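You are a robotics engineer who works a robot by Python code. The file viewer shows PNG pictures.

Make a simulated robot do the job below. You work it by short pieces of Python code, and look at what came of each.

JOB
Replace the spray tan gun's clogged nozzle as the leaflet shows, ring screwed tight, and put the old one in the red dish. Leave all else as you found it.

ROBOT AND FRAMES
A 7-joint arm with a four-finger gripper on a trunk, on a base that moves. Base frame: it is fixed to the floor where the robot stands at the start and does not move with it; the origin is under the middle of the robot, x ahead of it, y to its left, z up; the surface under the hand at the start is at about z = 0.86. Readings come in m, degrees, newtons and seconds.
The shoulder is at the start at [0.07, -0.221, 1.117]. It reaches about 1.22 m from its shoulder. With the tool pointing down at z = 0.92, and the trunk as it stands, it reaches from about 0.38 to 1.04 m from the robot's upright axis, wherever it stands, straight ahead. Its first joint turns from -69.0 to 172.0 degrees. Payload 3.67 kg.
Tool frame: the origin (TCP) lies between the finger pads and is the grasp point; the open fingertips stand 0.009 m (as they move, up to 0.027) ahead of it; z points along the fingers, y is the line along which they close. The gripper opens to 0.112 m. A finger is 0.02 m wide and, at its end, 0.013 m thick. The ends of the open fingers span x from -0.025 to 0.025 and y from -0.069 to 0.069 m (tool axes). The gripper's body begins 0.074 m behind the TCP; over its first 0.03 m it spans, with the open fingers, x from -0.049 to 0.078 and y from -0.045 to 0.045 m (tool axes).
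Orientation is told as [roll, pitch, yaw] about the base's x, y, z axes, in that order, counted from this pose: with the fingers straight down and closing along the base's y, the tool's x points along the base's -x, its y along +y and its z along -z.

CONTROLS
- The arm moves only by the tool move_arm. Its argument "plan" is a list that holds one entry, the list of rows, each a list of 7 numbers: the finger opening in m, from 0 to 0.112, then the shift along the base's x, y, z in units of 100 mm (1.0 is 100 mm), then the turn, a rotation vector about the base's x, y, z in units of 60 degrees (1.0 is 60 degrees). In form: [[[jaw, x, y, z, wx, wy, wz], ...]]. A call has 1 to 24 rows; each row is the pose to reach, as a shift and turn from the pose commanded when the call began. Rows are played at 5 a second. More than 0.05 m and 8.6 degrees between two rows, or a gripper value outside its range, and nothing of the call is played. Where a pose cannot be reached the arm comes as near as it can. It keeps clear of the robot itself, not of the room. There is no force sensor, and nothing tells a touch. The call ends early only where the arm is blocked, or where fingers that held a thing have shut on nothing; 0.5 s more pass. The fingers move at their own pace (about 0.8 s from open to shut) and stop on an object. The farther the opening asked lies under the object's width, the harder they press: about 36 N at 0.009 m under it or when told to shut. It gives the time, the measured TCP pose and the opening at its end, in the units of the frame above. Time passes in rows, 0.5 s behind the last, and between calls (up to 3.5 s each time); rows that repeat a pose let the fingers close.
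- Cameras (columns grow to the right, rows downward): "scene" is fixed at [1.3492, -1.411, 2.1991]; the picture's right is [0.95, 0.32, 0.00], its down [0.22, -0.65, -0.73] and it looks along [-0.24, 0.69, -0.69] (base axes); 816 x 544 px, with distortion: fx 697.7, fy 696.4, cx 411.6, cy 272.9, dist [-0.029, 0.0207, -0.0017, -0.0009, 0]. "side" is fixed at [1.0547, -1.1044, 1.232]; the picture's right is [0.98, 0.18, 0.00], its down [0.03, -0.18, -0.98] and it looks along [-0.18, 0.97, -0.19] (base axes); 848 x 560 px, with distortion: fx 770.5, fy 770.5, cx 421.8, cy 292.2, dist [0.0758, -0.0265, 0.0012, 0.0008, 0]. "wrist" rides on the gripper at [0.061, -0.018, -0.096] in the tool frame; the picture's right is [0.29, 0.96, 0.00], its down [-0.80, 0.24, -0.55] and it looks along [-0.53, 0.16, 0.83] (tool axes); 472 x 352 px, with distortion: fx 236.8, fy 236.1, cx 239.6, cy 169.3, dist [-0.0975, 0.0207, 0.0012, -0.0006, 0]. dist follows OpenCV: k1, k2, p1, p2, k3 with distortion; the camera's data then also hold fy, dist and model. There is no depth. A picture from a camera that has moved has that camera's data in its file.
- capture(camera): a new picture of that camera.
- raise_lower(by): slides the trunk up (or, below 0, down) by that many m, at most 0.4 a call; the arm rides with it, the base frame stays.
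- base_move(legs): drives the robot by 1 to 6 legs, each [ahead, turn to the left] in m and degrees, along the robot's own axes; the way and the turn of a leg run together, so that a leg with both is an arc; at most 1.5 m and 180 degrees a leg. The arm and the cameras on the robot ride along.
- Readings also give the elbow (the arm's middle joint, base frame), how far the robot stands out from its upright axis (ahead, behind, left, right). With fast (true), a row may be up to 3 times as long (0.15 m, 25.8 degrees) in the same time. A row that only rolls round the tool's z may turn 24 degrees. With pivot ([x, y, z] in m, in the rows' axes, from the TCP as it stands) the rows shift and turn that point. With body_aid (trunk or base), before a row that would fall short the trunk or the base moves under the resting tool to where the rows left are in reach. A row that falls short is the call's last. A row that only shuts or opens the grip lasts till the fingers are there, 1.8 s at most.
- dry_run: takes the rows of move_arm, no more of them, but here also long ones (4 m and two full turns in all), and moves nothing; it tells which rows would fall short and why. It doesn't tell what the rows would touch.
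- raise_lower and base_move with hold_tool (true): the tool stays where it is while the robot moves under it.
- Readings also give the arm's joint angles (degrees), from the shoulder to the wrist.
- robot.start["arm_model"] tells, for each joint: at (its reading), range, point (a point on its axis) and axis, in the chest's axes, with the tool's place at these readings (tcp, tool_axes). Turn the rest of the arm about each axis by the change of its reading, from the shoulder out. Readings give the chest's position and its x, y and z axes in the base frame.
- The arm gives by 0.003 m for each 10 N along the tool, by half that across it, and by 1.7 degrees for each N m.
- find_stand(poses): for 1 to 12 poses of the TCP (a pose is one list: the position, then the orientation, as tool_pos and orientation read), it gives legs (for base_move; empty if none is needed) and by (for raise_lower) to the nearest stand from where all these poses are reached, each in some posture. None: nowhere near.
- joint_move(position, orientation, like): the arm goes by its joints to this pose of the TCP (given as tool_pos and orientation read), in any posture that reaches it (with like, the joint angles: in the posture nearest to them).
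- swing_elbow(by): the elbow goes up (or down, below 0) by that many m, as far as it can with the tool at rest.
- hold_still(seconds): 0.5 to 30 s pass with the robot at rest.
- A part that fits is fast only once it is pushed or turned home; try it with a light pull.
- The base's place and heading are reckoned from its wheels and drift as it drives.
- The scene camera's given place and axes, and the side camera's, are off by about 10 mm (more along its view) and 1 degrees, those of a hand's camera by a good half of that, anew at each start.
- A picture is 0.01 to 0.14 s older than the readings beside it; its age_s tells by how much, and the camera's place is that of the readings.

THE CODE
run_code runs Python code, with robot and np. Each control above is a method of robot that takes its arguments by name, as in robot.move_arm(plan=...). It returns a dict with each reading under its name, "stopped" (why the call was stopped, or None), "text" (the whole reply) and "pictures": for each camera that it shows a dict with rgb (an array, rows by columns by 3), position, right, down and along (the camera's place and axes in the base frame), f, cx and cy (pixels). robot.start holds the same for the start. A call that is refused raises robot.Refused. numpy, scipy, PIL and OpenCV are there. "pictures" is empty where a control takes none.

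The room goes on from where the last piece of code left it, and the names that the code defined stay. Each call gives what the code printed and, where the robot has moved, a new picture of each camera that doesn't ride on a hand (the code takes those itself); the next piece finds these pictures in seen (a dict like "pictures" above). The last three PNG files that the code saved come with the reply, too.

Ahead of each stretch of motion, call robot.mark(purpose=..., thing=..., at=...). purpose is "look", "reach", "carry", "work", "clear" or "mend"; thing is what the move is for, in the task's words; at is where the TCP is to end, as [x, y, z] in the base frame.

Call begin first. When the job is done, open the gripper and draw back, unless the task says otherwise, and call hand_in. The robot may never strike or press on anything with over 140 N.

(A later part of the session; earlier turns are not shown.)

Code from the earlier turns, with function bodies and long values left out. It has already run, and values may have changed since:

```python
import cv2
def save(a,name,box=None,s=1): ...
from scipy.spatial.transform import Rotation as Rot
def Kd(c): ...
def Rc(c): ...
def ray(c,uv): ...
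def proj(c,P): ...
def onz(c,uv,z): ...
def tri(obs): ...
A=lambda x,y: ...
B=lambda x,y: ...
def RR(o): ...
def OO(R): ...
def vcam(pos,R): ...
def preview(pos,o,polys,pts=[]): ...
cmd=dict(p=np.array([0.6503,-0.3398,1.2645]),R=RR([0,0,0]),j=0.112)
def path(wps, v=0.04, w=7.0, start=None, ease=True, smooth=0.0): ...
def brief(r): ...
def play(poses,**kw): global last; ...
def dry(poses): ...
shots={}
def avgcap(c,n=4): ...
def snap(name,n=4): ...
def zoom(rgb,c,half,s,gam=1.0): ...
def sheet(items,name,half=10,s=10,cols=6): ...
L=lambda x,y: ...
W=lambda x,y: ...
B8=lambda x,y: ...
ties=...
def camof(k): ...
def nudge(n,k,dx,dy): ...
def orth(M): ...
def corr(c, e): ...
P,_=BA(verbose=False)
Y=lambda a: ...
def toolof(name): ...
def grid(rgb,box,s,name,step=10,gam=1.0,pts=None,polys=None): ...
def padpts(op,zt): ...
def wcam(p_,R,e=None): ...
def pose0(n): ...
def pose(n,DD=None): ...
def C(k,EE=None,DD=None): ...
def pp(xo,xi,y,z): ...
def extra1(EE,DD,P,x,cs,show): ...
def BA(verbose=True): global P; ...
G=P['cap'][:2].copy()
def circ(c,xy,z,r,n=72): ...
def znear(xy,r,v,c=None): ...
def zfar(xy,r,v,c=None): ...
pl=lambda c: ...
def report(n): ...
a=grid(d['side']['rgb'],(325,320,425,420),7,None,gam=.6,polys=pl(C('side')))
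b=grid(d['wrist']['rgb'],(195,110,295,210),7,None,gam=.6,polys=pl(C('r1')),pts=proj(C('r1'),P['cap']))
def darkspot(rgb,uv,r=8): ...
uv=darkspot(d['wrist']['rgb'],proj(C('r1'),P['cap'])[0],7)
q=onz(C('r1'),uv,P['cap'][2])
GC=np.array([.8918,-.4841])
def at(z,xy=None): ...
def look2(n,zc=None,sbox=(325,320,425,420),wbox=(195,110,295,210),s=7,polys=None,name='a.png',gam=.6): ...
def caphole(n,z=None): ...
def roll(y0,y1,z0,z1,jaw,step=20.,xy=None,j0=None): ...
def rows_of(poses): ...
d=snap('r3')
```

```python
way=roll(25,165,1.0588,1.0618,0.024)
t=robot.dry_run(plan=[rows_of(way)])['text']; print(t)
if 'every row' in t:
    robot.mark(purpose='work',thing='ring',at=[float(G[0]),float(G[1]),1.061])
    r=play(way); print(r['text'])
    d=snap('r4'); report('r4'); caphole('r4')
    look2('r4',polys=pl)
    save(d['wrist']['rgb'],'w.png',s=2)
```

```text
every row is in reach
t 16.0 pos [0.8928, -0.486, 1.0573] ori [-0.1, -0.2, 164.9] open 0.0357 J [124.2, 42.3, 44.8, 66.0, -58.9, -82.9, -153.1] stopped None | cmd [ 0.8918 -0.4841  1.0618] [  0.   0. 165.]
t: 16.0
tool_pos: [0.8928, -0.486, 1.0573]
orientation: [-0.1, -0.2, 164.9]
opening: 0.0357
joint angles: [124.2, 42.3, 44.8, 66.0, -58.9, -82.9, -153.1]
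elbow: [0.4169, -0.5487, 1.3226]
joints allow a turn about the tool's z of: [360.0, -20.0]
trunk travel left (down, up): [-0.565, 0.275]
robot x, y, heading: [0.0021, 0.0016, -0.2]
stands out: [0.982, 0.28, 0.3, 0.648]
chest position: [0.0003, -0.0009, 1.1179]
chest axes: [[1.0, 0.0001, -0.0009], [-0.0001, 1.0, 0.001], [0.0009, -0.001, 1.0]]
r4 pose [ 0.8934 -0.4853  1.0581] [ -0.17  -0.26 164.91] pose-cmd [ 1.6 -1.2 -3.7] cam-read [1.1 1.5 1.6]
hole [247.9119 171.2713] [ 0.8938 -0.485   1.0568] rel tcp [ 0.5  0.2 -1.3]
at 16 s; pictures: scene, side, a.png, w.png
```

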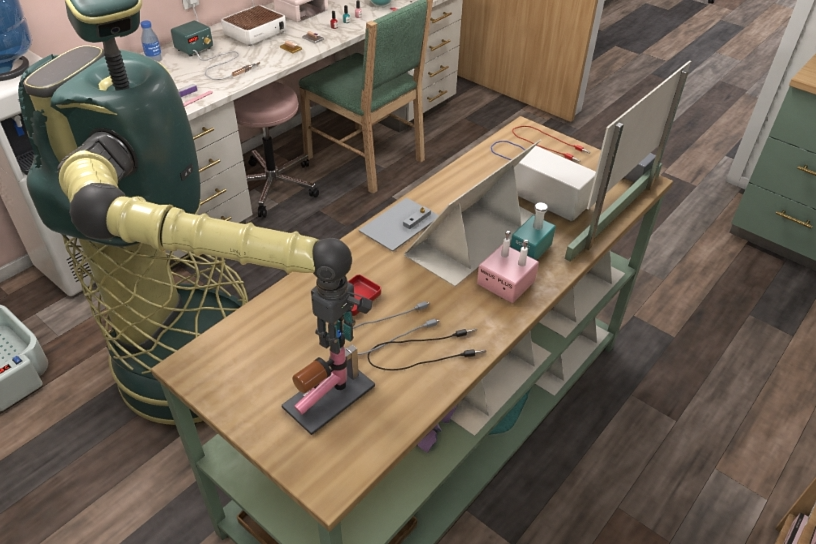

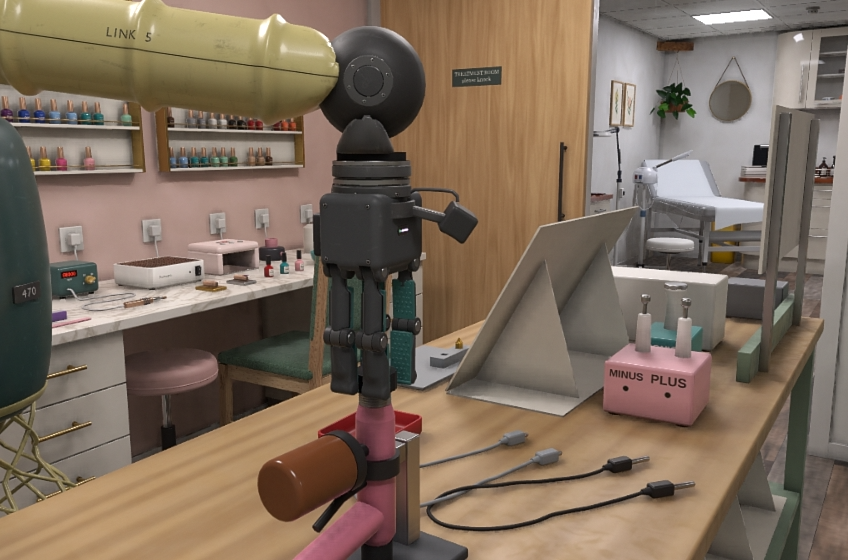

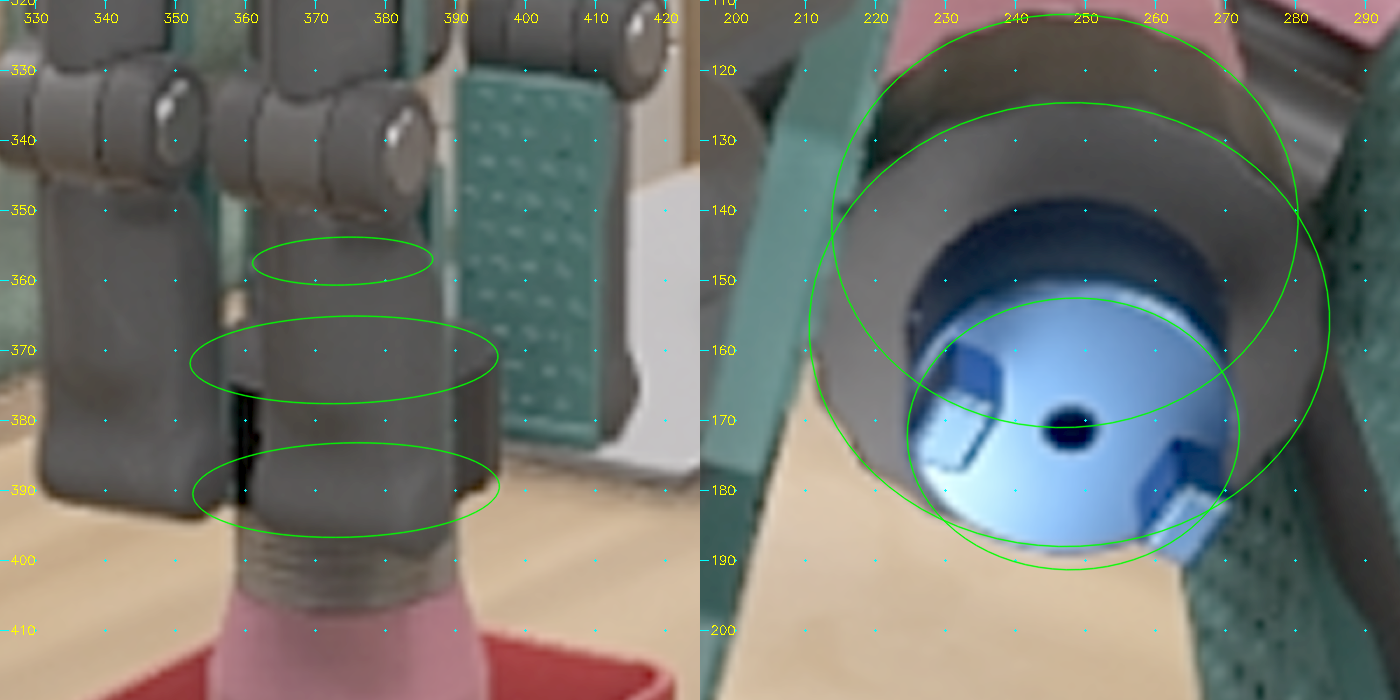

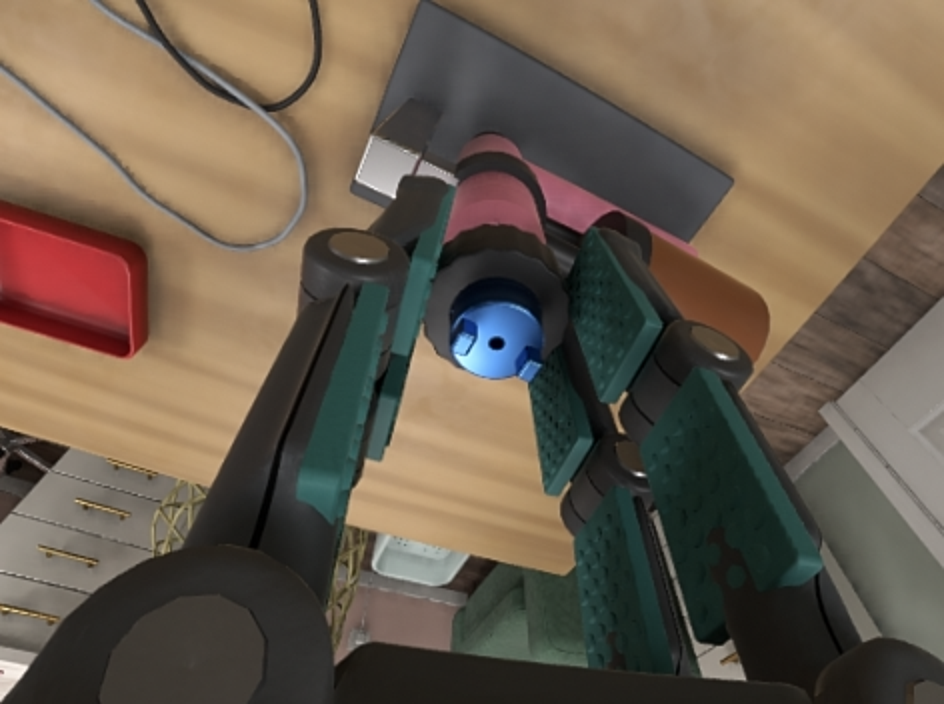

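```python
ties['cap'].update(r2=(248.05,173.5),r3=(247.95,172.35),r4=(247.9,171.27))
robot.mark(purpose='reach',thing='ring',at=[float(G[0]),float(G[1]),1.059])
play([(0.054,at(1.0595),Y(165))]+roll(165,-135,1.0595,1.059,0.054,step=23))
d=snap('r5'); report('r5'); caphole('r5')
robot.mark(purpose='work',thing='ring',at=[float(G[0]),float(G[1]),1.062])
play([(0.024,at(1.059),Y(-135))]+roll(-135,-15,1.059,1.0625,0.024))
d=snap('r6'); report('r6'); caphole('r6')
look2('r5',polys=pl); look2('r6',polys=pl,name='b.png')
```

```text
t 19.6 pos [0.8916, -0.4849, 1.0586] ori [-0.2, 0.3, -135.0] open 0.0542 J [134.5, 17.2, -5.5, 66.2, -8.4, -66.5, 122.1] stopped None | cmd [ 0.8918 -0.4841  1.059 ] [   0.    0. -135.]
r5 pose [ 0.8918 -0.4851  1.0585] [  -0.15    0.26 -134.96] pose-cmd [ 0.  -1.  -0.5] cam-read [ 0.4 -0.4 -0.2]
hole [250.3634 172.2914] [ 0.8925 -0.4859  1.0568] rel tcp [ 0.7 -0.8 -1.8]
t 21.8 pos [0.8917, -0.4854, 1.0584] ori [0.1, -0.2, -15.1] open 0.0358 J [132.9, 31.2, 18.3, 66.3, -36.4, -72.1, 17.2] stopped None | cmd [ 0.8918 -0.4841  1.0625] [  0.   0. -15.]
r6 pose [ 0.8919 -0.4861  1.0591] [  0.07  -0.27 -15.05] pose-cmd [ 0.1 -2.  -3.4] cam-read [ 0.4 -1.3  1.5]
hole [247.902  169.3993] [ 0.8911 -0.4863  1.0568] rel tcp [-0.8 -0.2 -2.4]
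at 22 s; pictures: scene, side, a.png, b.png
```

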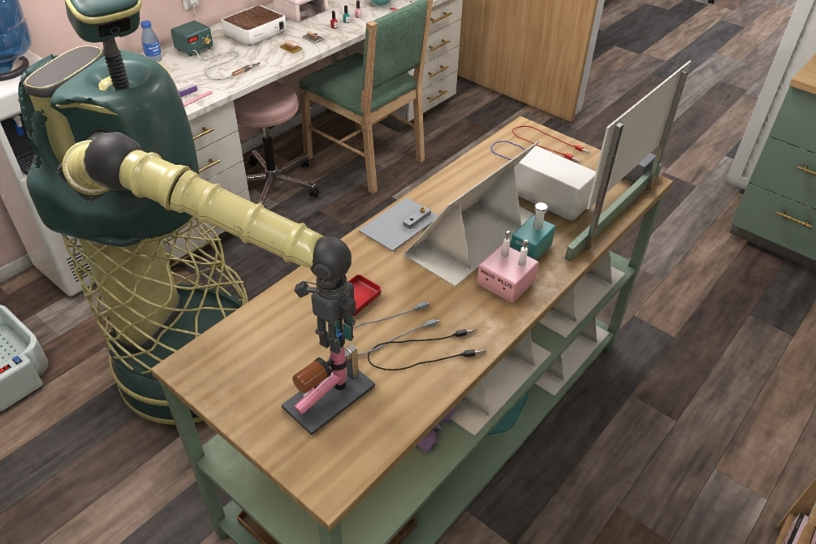

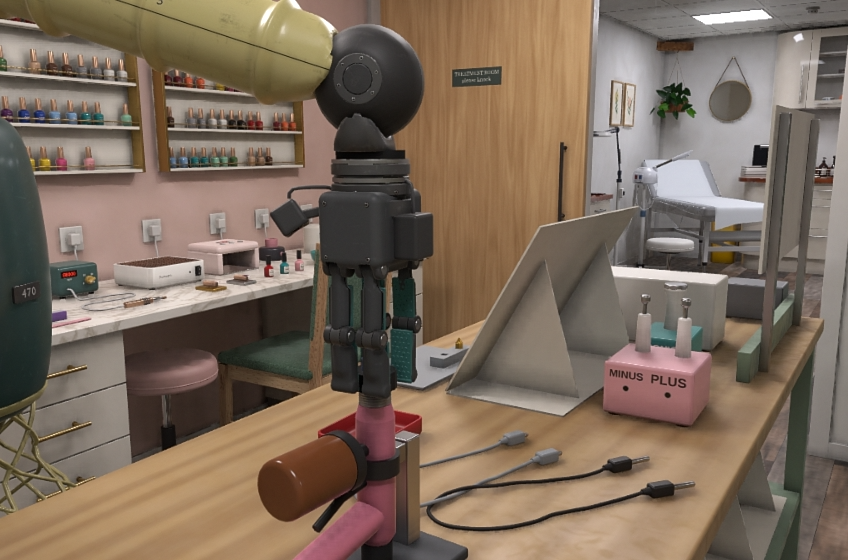

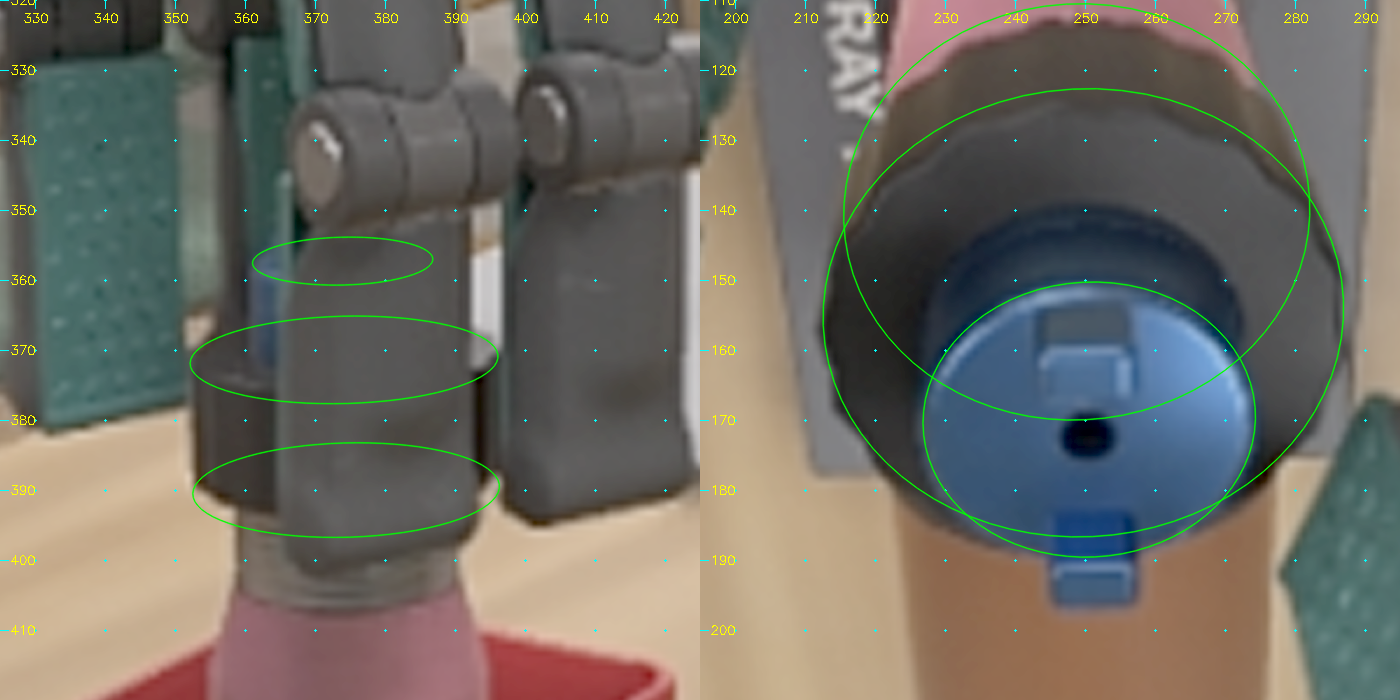

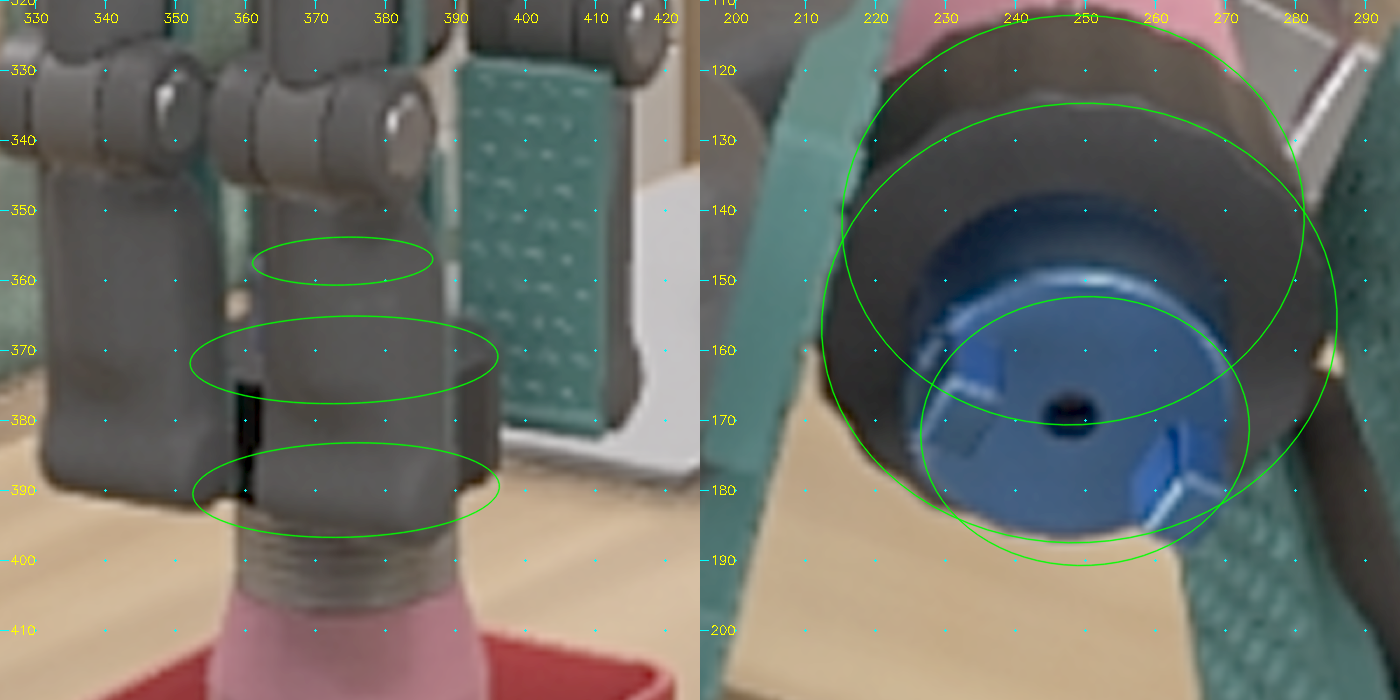

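```python
ties['cap'].update(r5=(250.36,172.29),r6=(247.9,169.4))
robot.mark(purpose='work',thing='ring',at=[float(G[0]),float(G[1]),1.063])
play(roll(-15,85,1.0625,1.0635,0.024))
d=snap('r7'); report('r7'); uv=caphole('r7')
look2('r7',polys=pl)
```

```text
t 23.5 pos [0.8927, -0.4853, 1.0586] ori [0.1, -0.1, 85.4] open 0.0358 J [128.1, 38.8, 35.1, 66.0, -51.5, -79.0, -76.3] stopped None | cmd [ 0.8918 -0.4841  1.0635] [ 0.  0. 85.]
r7 pose [ 0.8936 -0.4855  1.0592] [ 0.08 -0.12 85.43] pose-cmd [ 1.8 -1.4 -4.3] cam-read [ 1.9 -0.4  1.3]
hole [246.117  169.9078] [ 0.8947 -0.4857  1.0568] rel tcp [ 1.  -0.2 -2.5]
at 23 s; pictures: scene, side, a.png
```

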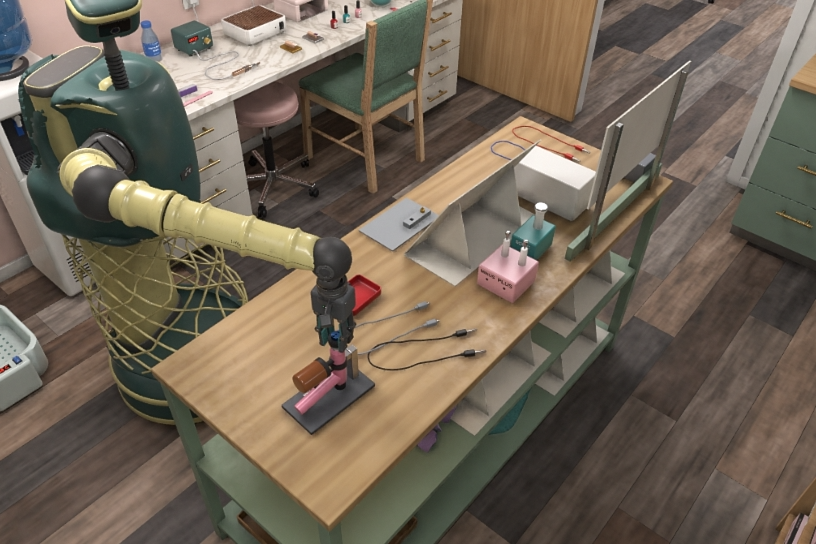

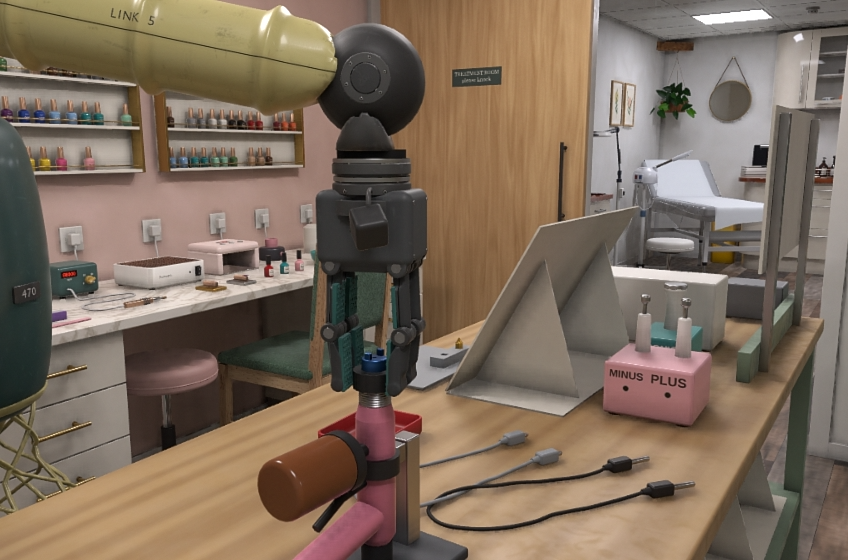

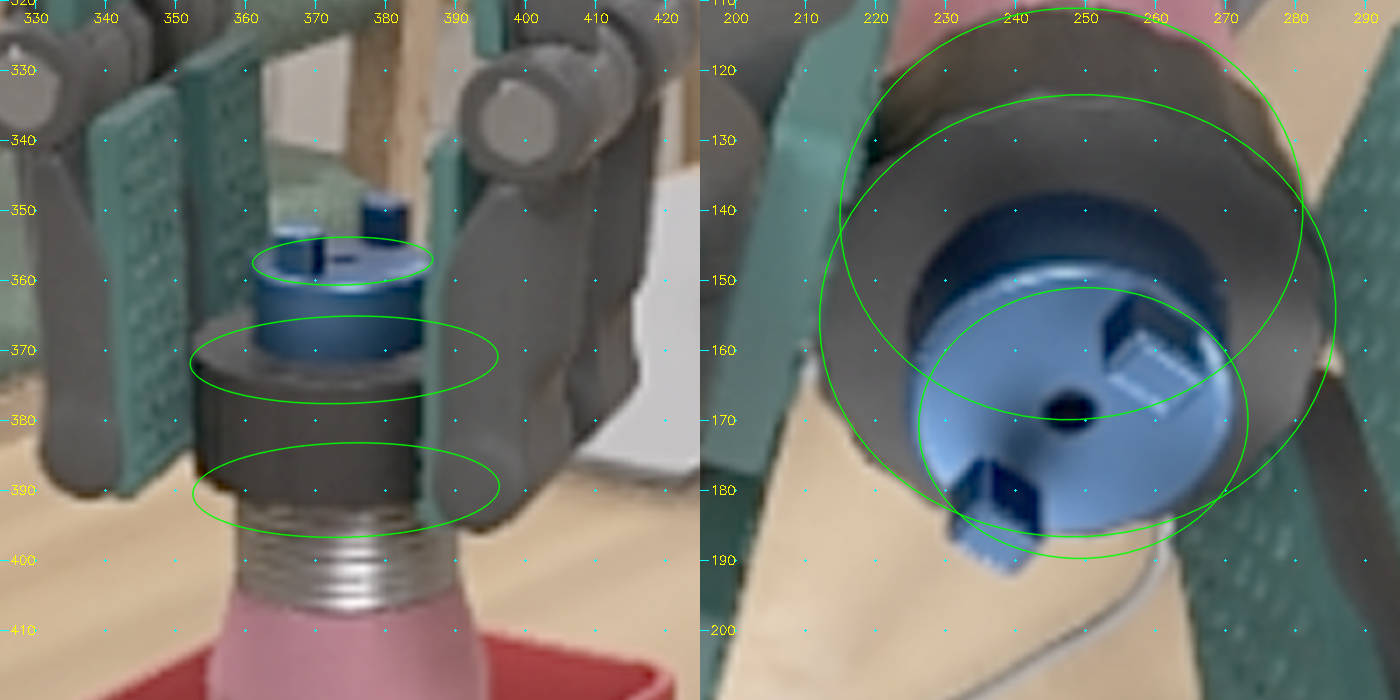

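```python
ties['cap'].update(r7=(247.8,168.7))
def caphole(n,z=None,uv0=None):
    z=z or P['cap'][2]; rgb=shots[n]['wrist']['rgb']
    u=proj(C(n),[G[0],G[1],z])[0] if uv0 is None else np.array(uv0)
    g=cv2.GaussianBlur(rgb[...,2].astype(float),(0,0),1.5); x,y=np.round(u).astype(int); w_=g[y-6:y+7,x-6:x+7]; k=np.unravel_index(w_.argmin(),w_.shape)
    uv=darkspot(rgb,(x-6+k[1],y-6+k[0]),5.5); q=onz(C(n),uv,z); print('hole',uv,q,'rel tcp',((q-pose(n)[0])*1000).round(1)); return uv
play(roll(85,170,1.0635,1.0638,0.024))
d=snap('r8'); report('r8'); uv=caphole('r8')
look2('r8',polys=pl)
```

```text
t 25.0 pos [0.8925, -0.4855, 1.0591] ori [0.0, -0.1, 170.0] open 0.0358 J [123.7, 42.6, 46.2, 66.0, -60.1, -83.7, -157.8] stopped None | cmd [ 0.8918 -0.4841  1.0638] [  0.   0. 170.]
r8 pose [ 0.8929 -0.4854  1.0597] [  0.04  -0.07 169.99] pose-cmd [ 1.1 -1.3 -4.1] cam-read [0.8 0.2 1.3]
hole [248.035  168.2982] [ 0.8939 -0.4852  1.0568] rel tcp [ 1.   0.2 -3. ]
at 25 s; pictures: scene, side, a.png
```

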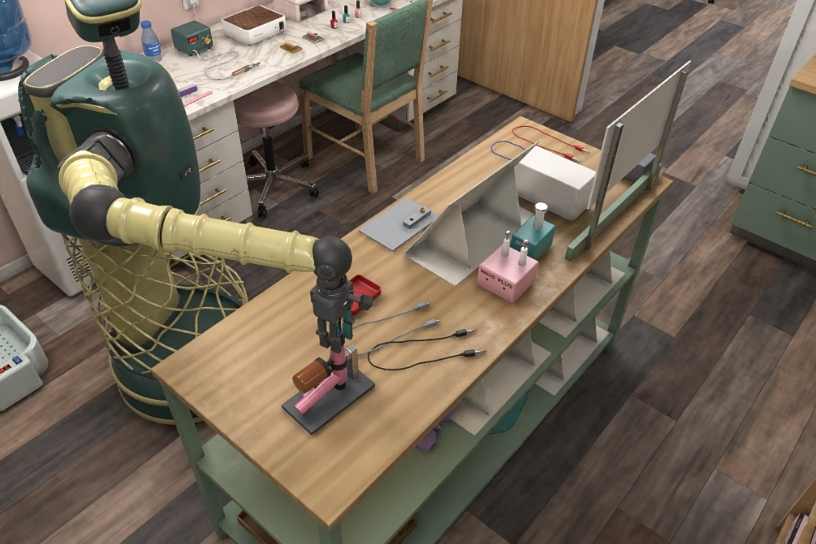

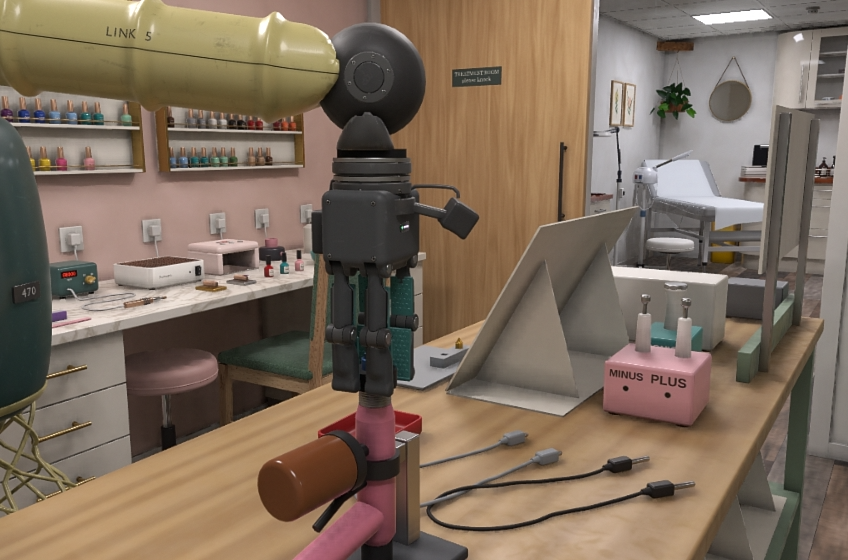

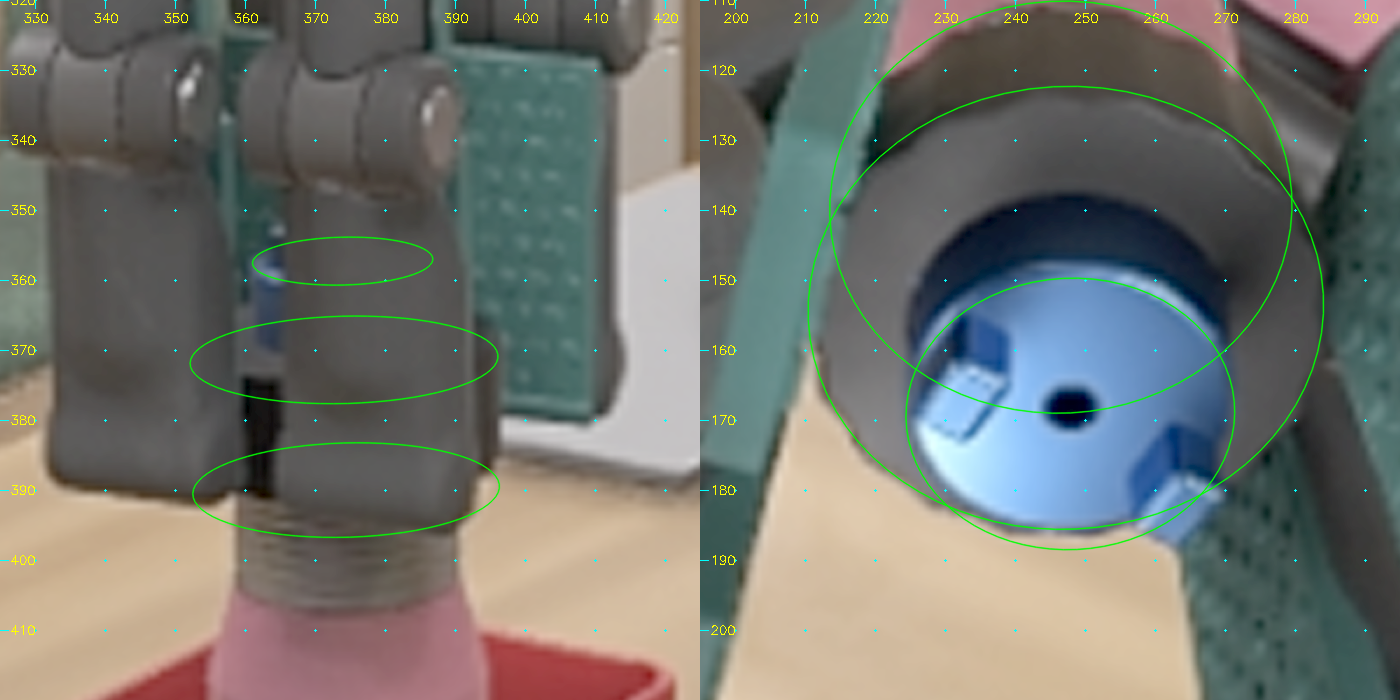

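```python
ties['cap'].update(r8=tuple(uv))
robot.mark(purpose='reach',thing='ring',at=[float(G[0]),float(G[1]),1.060])
play([(0.054,at(1.061),Y(170))]+roll(170,-130,1.061,1.0605,0.054,step=23))
d=snap('r9'); report('r9'); caphole('r9')
robot.mark(purpose='work',thing='ring',at=[float(G[0]),float(G[1]),1.064])
play([(0.024,at(1.0605),Y(-130))]+roll(-130,-10,1.0605,1.065,0.024))
d=snap('r10'); report('r10'); caphole('r10')
look2('r9',polys=pl); look2('r10',polys=pl,name='b.png')
```

```text
t 29.0 pos [0.8915, -0.4831, 1.0582] ori [0.0, 0.2, -130.0] open 0.0544 J [134.5, 17.9, -4.2, 66.2, -10.2, -66.7, 118.2] stopped None | cmd [ 0.8918 -0.4841  1.0605] [   0.    0. -130.]
r9 pose [ 0.8921 -0.4835  1.0588] [  -0.      0.11 -129.96] pose-cmd [ 0.3  0.6 -1.7] cam-read [ 1.2 -0.8  1.3]
hole [250.5633 172.2197] [ 0.8929 -0.4844  1.0568] rel tcp [ 0.8 -0.9 -2.1]
t 31.5 pos [0.8926, -0.4849, 1.0609] ori [-0.2, -0.1, -10.0] open 0.0352 J [132.7, 31.8, 19.7, 66.3, -37.9, -72.9, 12.9] stopped None | cmd [ 0.8918 -0.4841  1.065 ] [  0.   0. -10.]
r10 pose [ 0.8921 -0.4849  1.0609] [-0.15 -0.1  -9.93] pose-cmd [ 0.3 -0.8 -4.1] cam-read [-0.9  0.1  0.1]
hole [246.8255 169.5997] [ 0.8928 -0.4854  1.0568] rel tcp [ 0.6 -0.5 -4.2]
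at 31 s; pictures: scene, side, a.png, b.png
```

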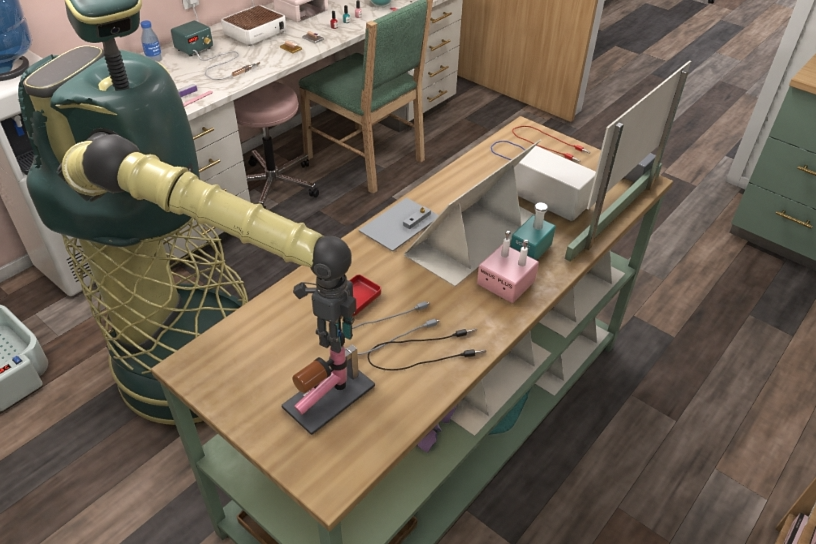

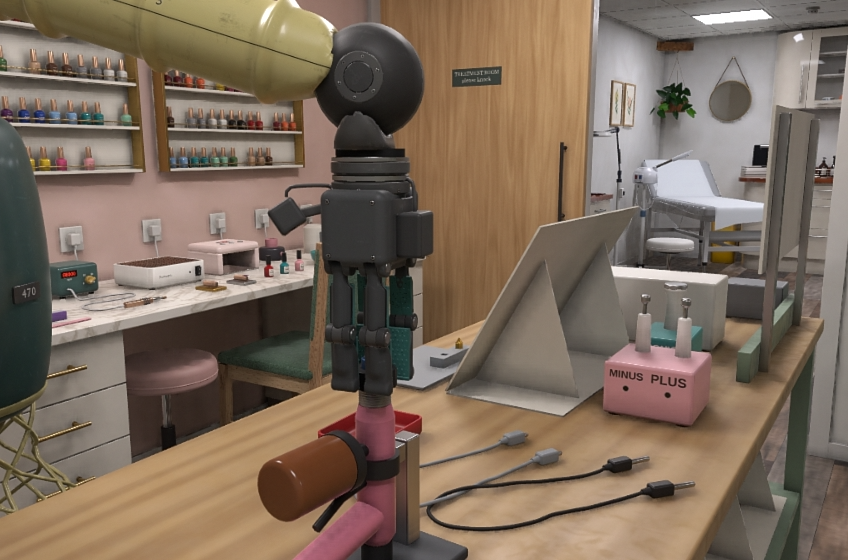

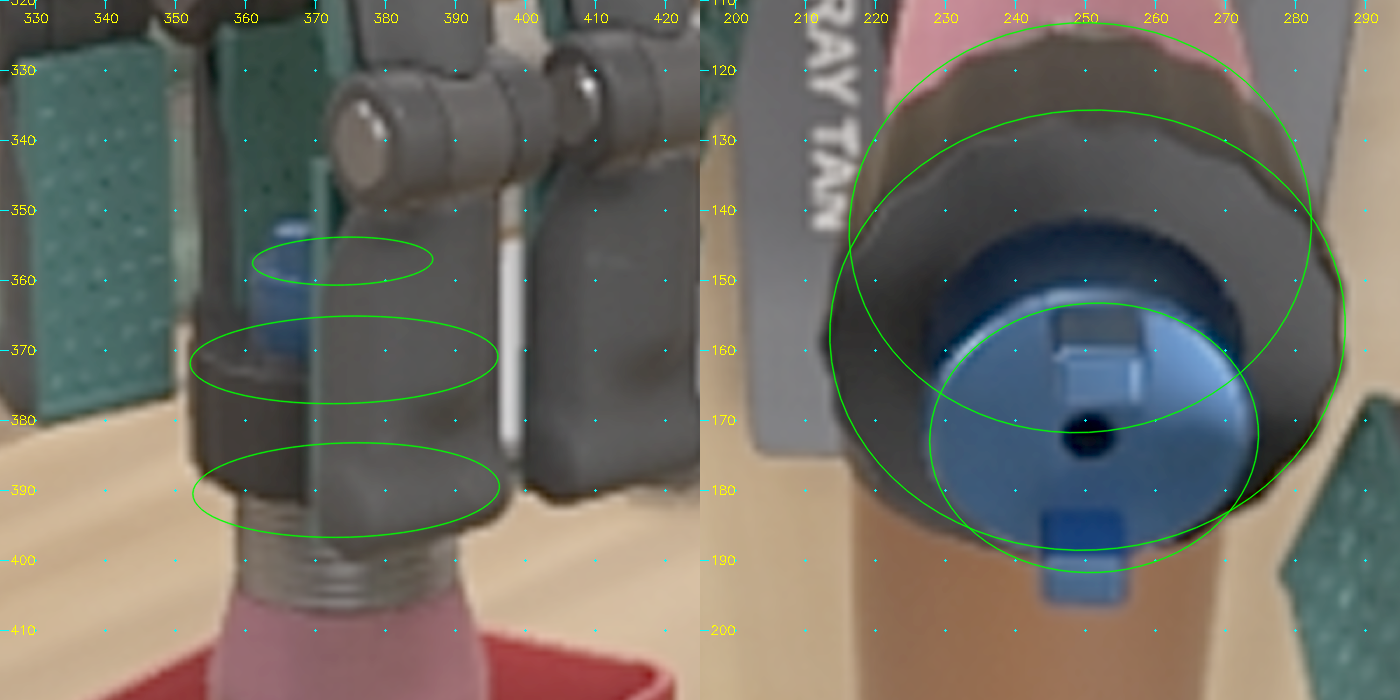

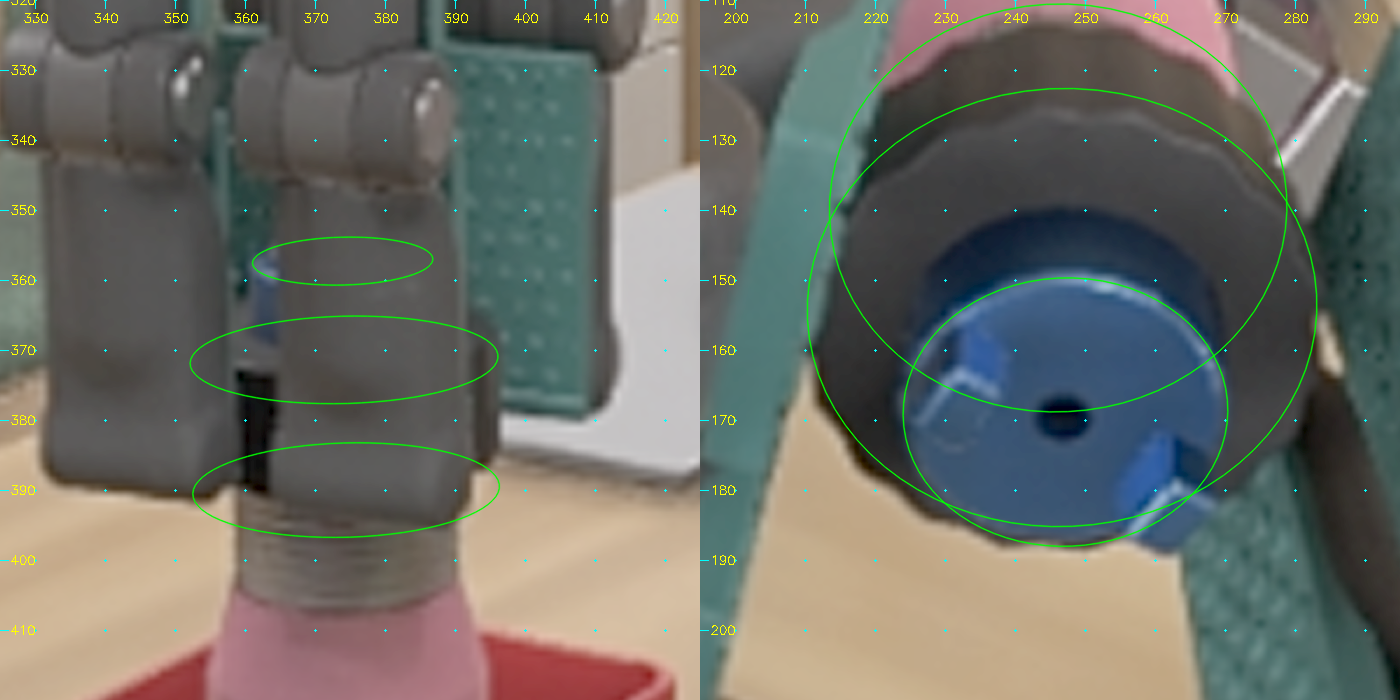

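```python
ties['cap'].update(r9=(250.56,172.22),r10=(246.83,169.6))
play(roll(-10,170,1.065,1.066,0.024))
d=snap('r11'); report('r11'); uv=caphole('r11')
look2('r11',polys=pl)
```

```text
t 33.8 pos [0.8928, -0.4859, 1.0613] ori [0.1, 0.3, 170.1] open 0.0352 J [123.8, 42.9, 46.6, 66.3, -60.6, -83.5, -157.6] stopped None | cmd [ 0.8918 -0.4841  1.066 ] [  0.   0. 170.]
r11 pose [ 0.8936 -0.4855  1.062 ] [  0.05   0.32 170.11] pose-cmd [ 1.8 -1.4 -4. ] cam-read [1.6 0.7 1.5]
hole [247.6928 167.9846] [ 0.8933 -0.4854  1.0568] rel tcp [-0.3  0.1 -5.3]
at 34 s; pictures: scene, side, a.png
```

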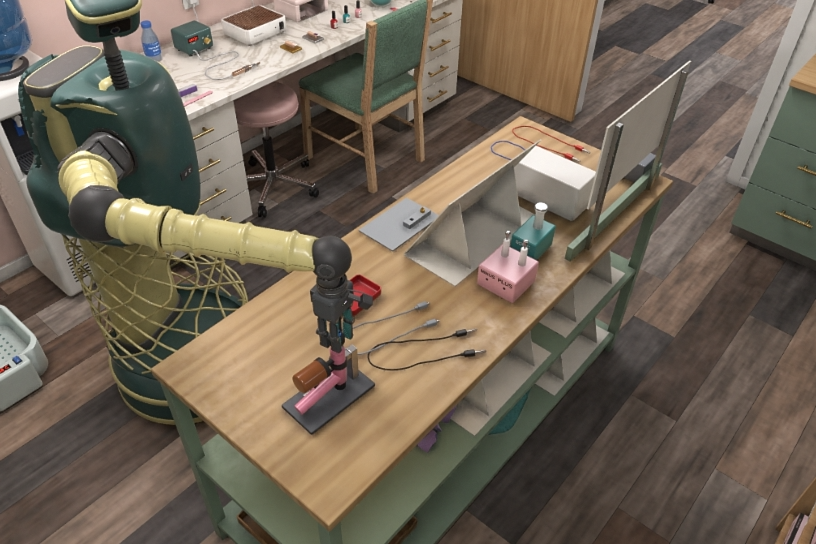

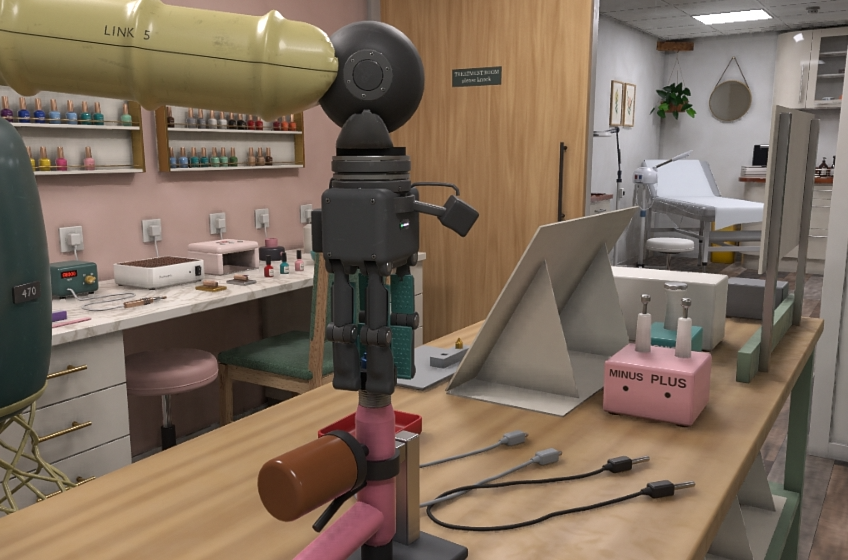

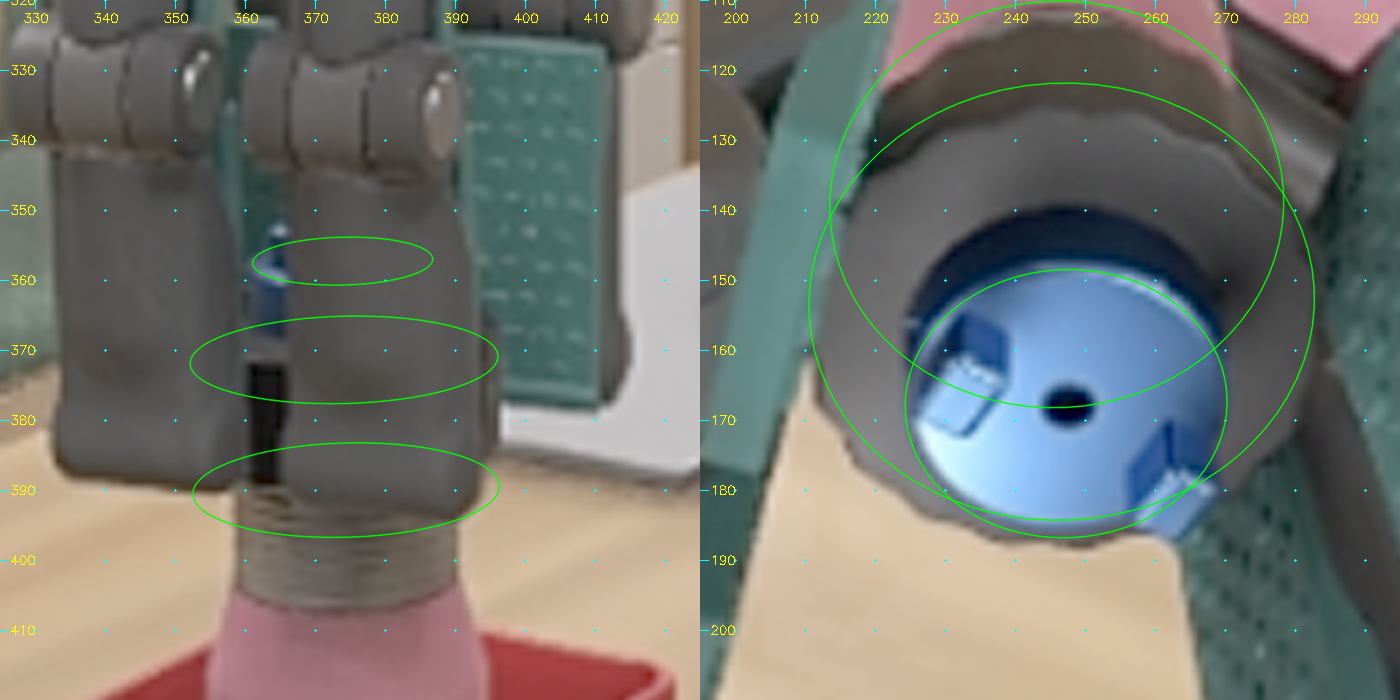

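```python
ties['cap'].update(r11=tuple(uv))
robot.mark(purpose='reach',thing='ring',at=[float(G[0]),float(G[1]),1.062])
GC=np.array([.8922,-.4845])
play([(0.054,at(1.063),Y(170))]+roll(170,-175,1.063,1.0625,0.054,step=23))
d=snap('r12'); report('r12'); caphole('r12')
robot.mark(purpose='work',thing='ring',at=[float(G[0]),float(G[1]),1.066])
GC=np.array([.8918,-.4841])
play([(0.024,at(1.0625),Y(-175))]+roll(-175,5,1.0625,1.0672,0.024))
d=snap('r13'); report('r13'); caphole('r13')
look2('r12',polys=pl); look2('r13',polys=pl,name='b.png')
```

```text
t 37.5 pos [0.8927, -0.4835, 1.0626] ori [-0.3, 0.0, -175.4] open 0.0538 J [133.7, 12.6, -12.8, 65.8, 1.1, -66.7, 157.0] stopped None | cmd [ 0.8922 -0.4845  1.0625] [   0.    0. -175.]
r12 pose [ 0.8934 -0.4835  1.0628] [  -0.26    0.05 -175.37] pose-cmd [1.2 1.  0.3] cam-read [1.4 0.  0.3]
hole [250.7841 166.444 ] [ 0.8939 -0.4847  1.0568] rel tcp [ 0.5 -1.2 -6. ]
t 40.8 pos [0.8931, -0.4842, 1.0654] ori [-0.1, -0.2, 5.1] open 0.0361 J [132.2, 33.3, 22.8, 66.1, -40.6, -74.4, -0.7] stopped None | cmd [ 0.8918 -0.4841  1.0672] [0. 0. 5.]
r13 pose [ 0.8923 -0.4843  1.0664] [-0.03 -0.21  5.06] pose-cmd [ 0.5 -0.2 -0.8] cam-read [-1.5 -0.3  2. ]
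hole [246.1006 162.006 ] [ 0.8925 -0.4852  1.0568] rel tcp [ 0.2 -0.9 -9.7]
at 41 s; pictures: scene, side, a.png, b.png
```

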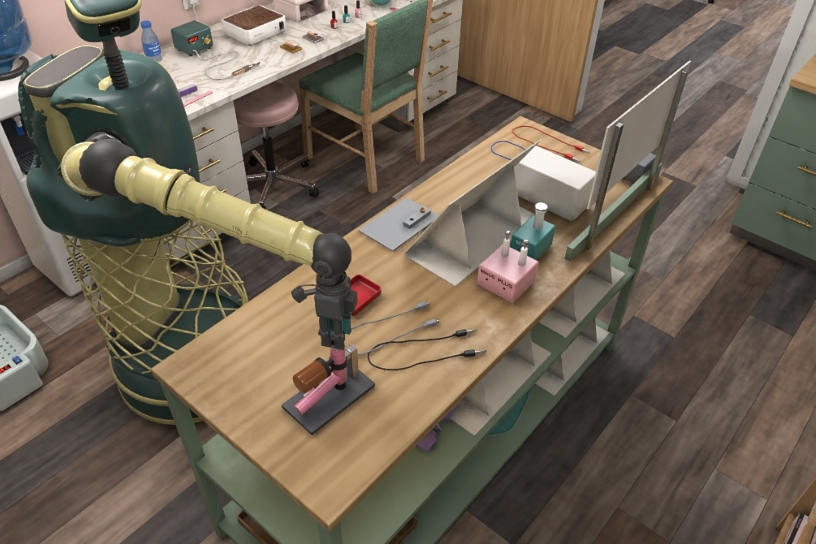

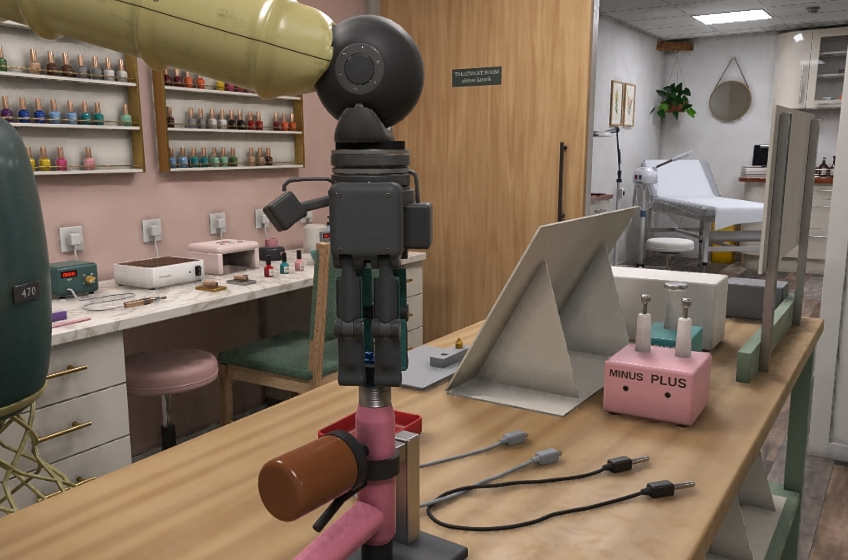

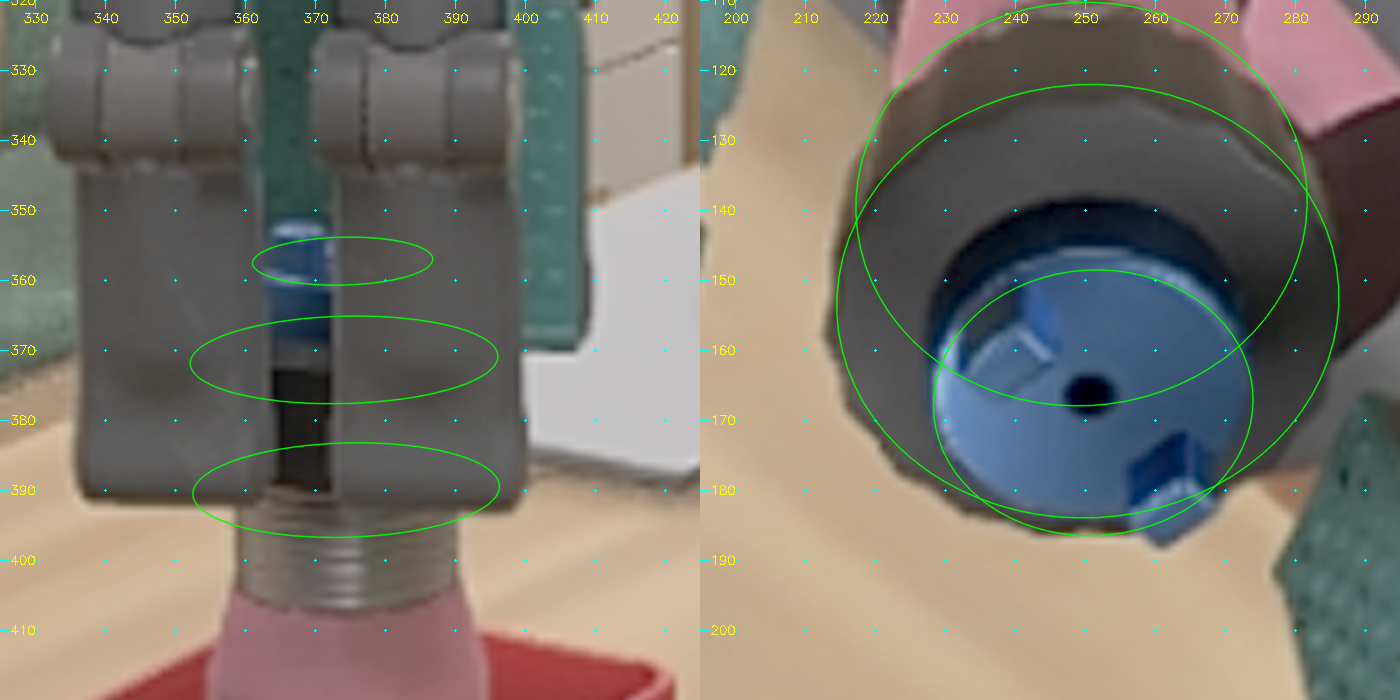

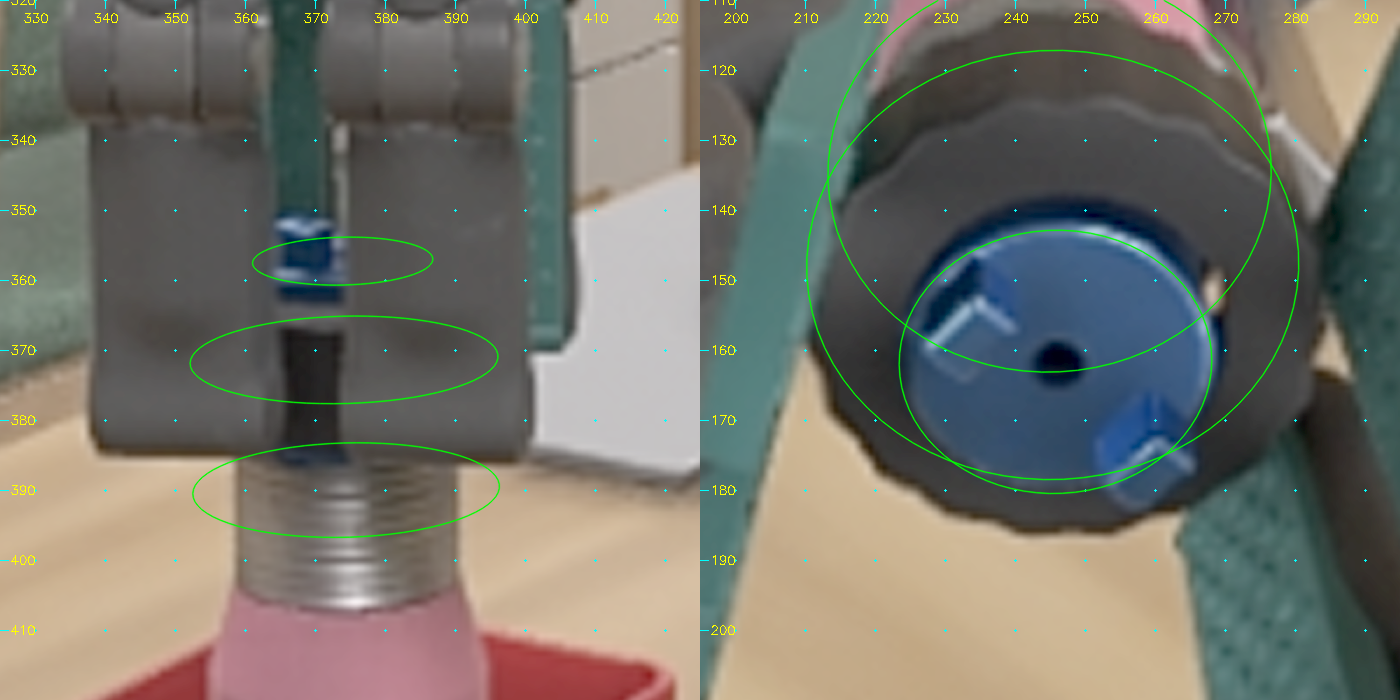

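```python
ties['cap'].update(r12=(250.78,166.44),r13=(246.1,162.0))
P['gb4']=onz(C('scene'),(311,432),.8743); P['gb3']=onz(C('scene'),(281.2,405),.8743)
cand=[]
for k in ('r1','r2','r3','r4','r6','r7','r13'):
    c=C(k)
    for n in ('pA','pB','pC','gb','gb2','gb3','gb4','t1','t2','mat1','mat4','lb','pl1','pl2','lback'):
        if (P[n]-c['position'])@c['along']<.05: continue
        u=proj(c,P[n])[0]
        if 4<u[0]<468 and 2<u[1]<300:
            x,y=u.astype(int)
            msk=np.zeros((352,472),np.uint8)
            cv2.fillPoly(msk,[np.array([(0,352),(60,285),(92,272),(150,150),(152,115),(200,87),(230,90),(222,120),(275,120),(300,112),(320,122),(340,158),(378,178),(420,290),(472,330),(472,352),(300,352),(270,280),(265,200),(215,180),(172,270),(172,352)],np.int32)],1)
            if not msk[y,x]: cand.append((n,k,tuple(u)))
print(len(cand))
items=[(f'{i} {n} {k}',shots[k]['wrist']['rgb'],u) for i,(n,k,u) in enumerate(cand)]
sheet(items[:36],'a.png')
if len(items)>36: sheet(items[36:],'b.png')
```

```text
32
at 41 s; pictures: a.png
```

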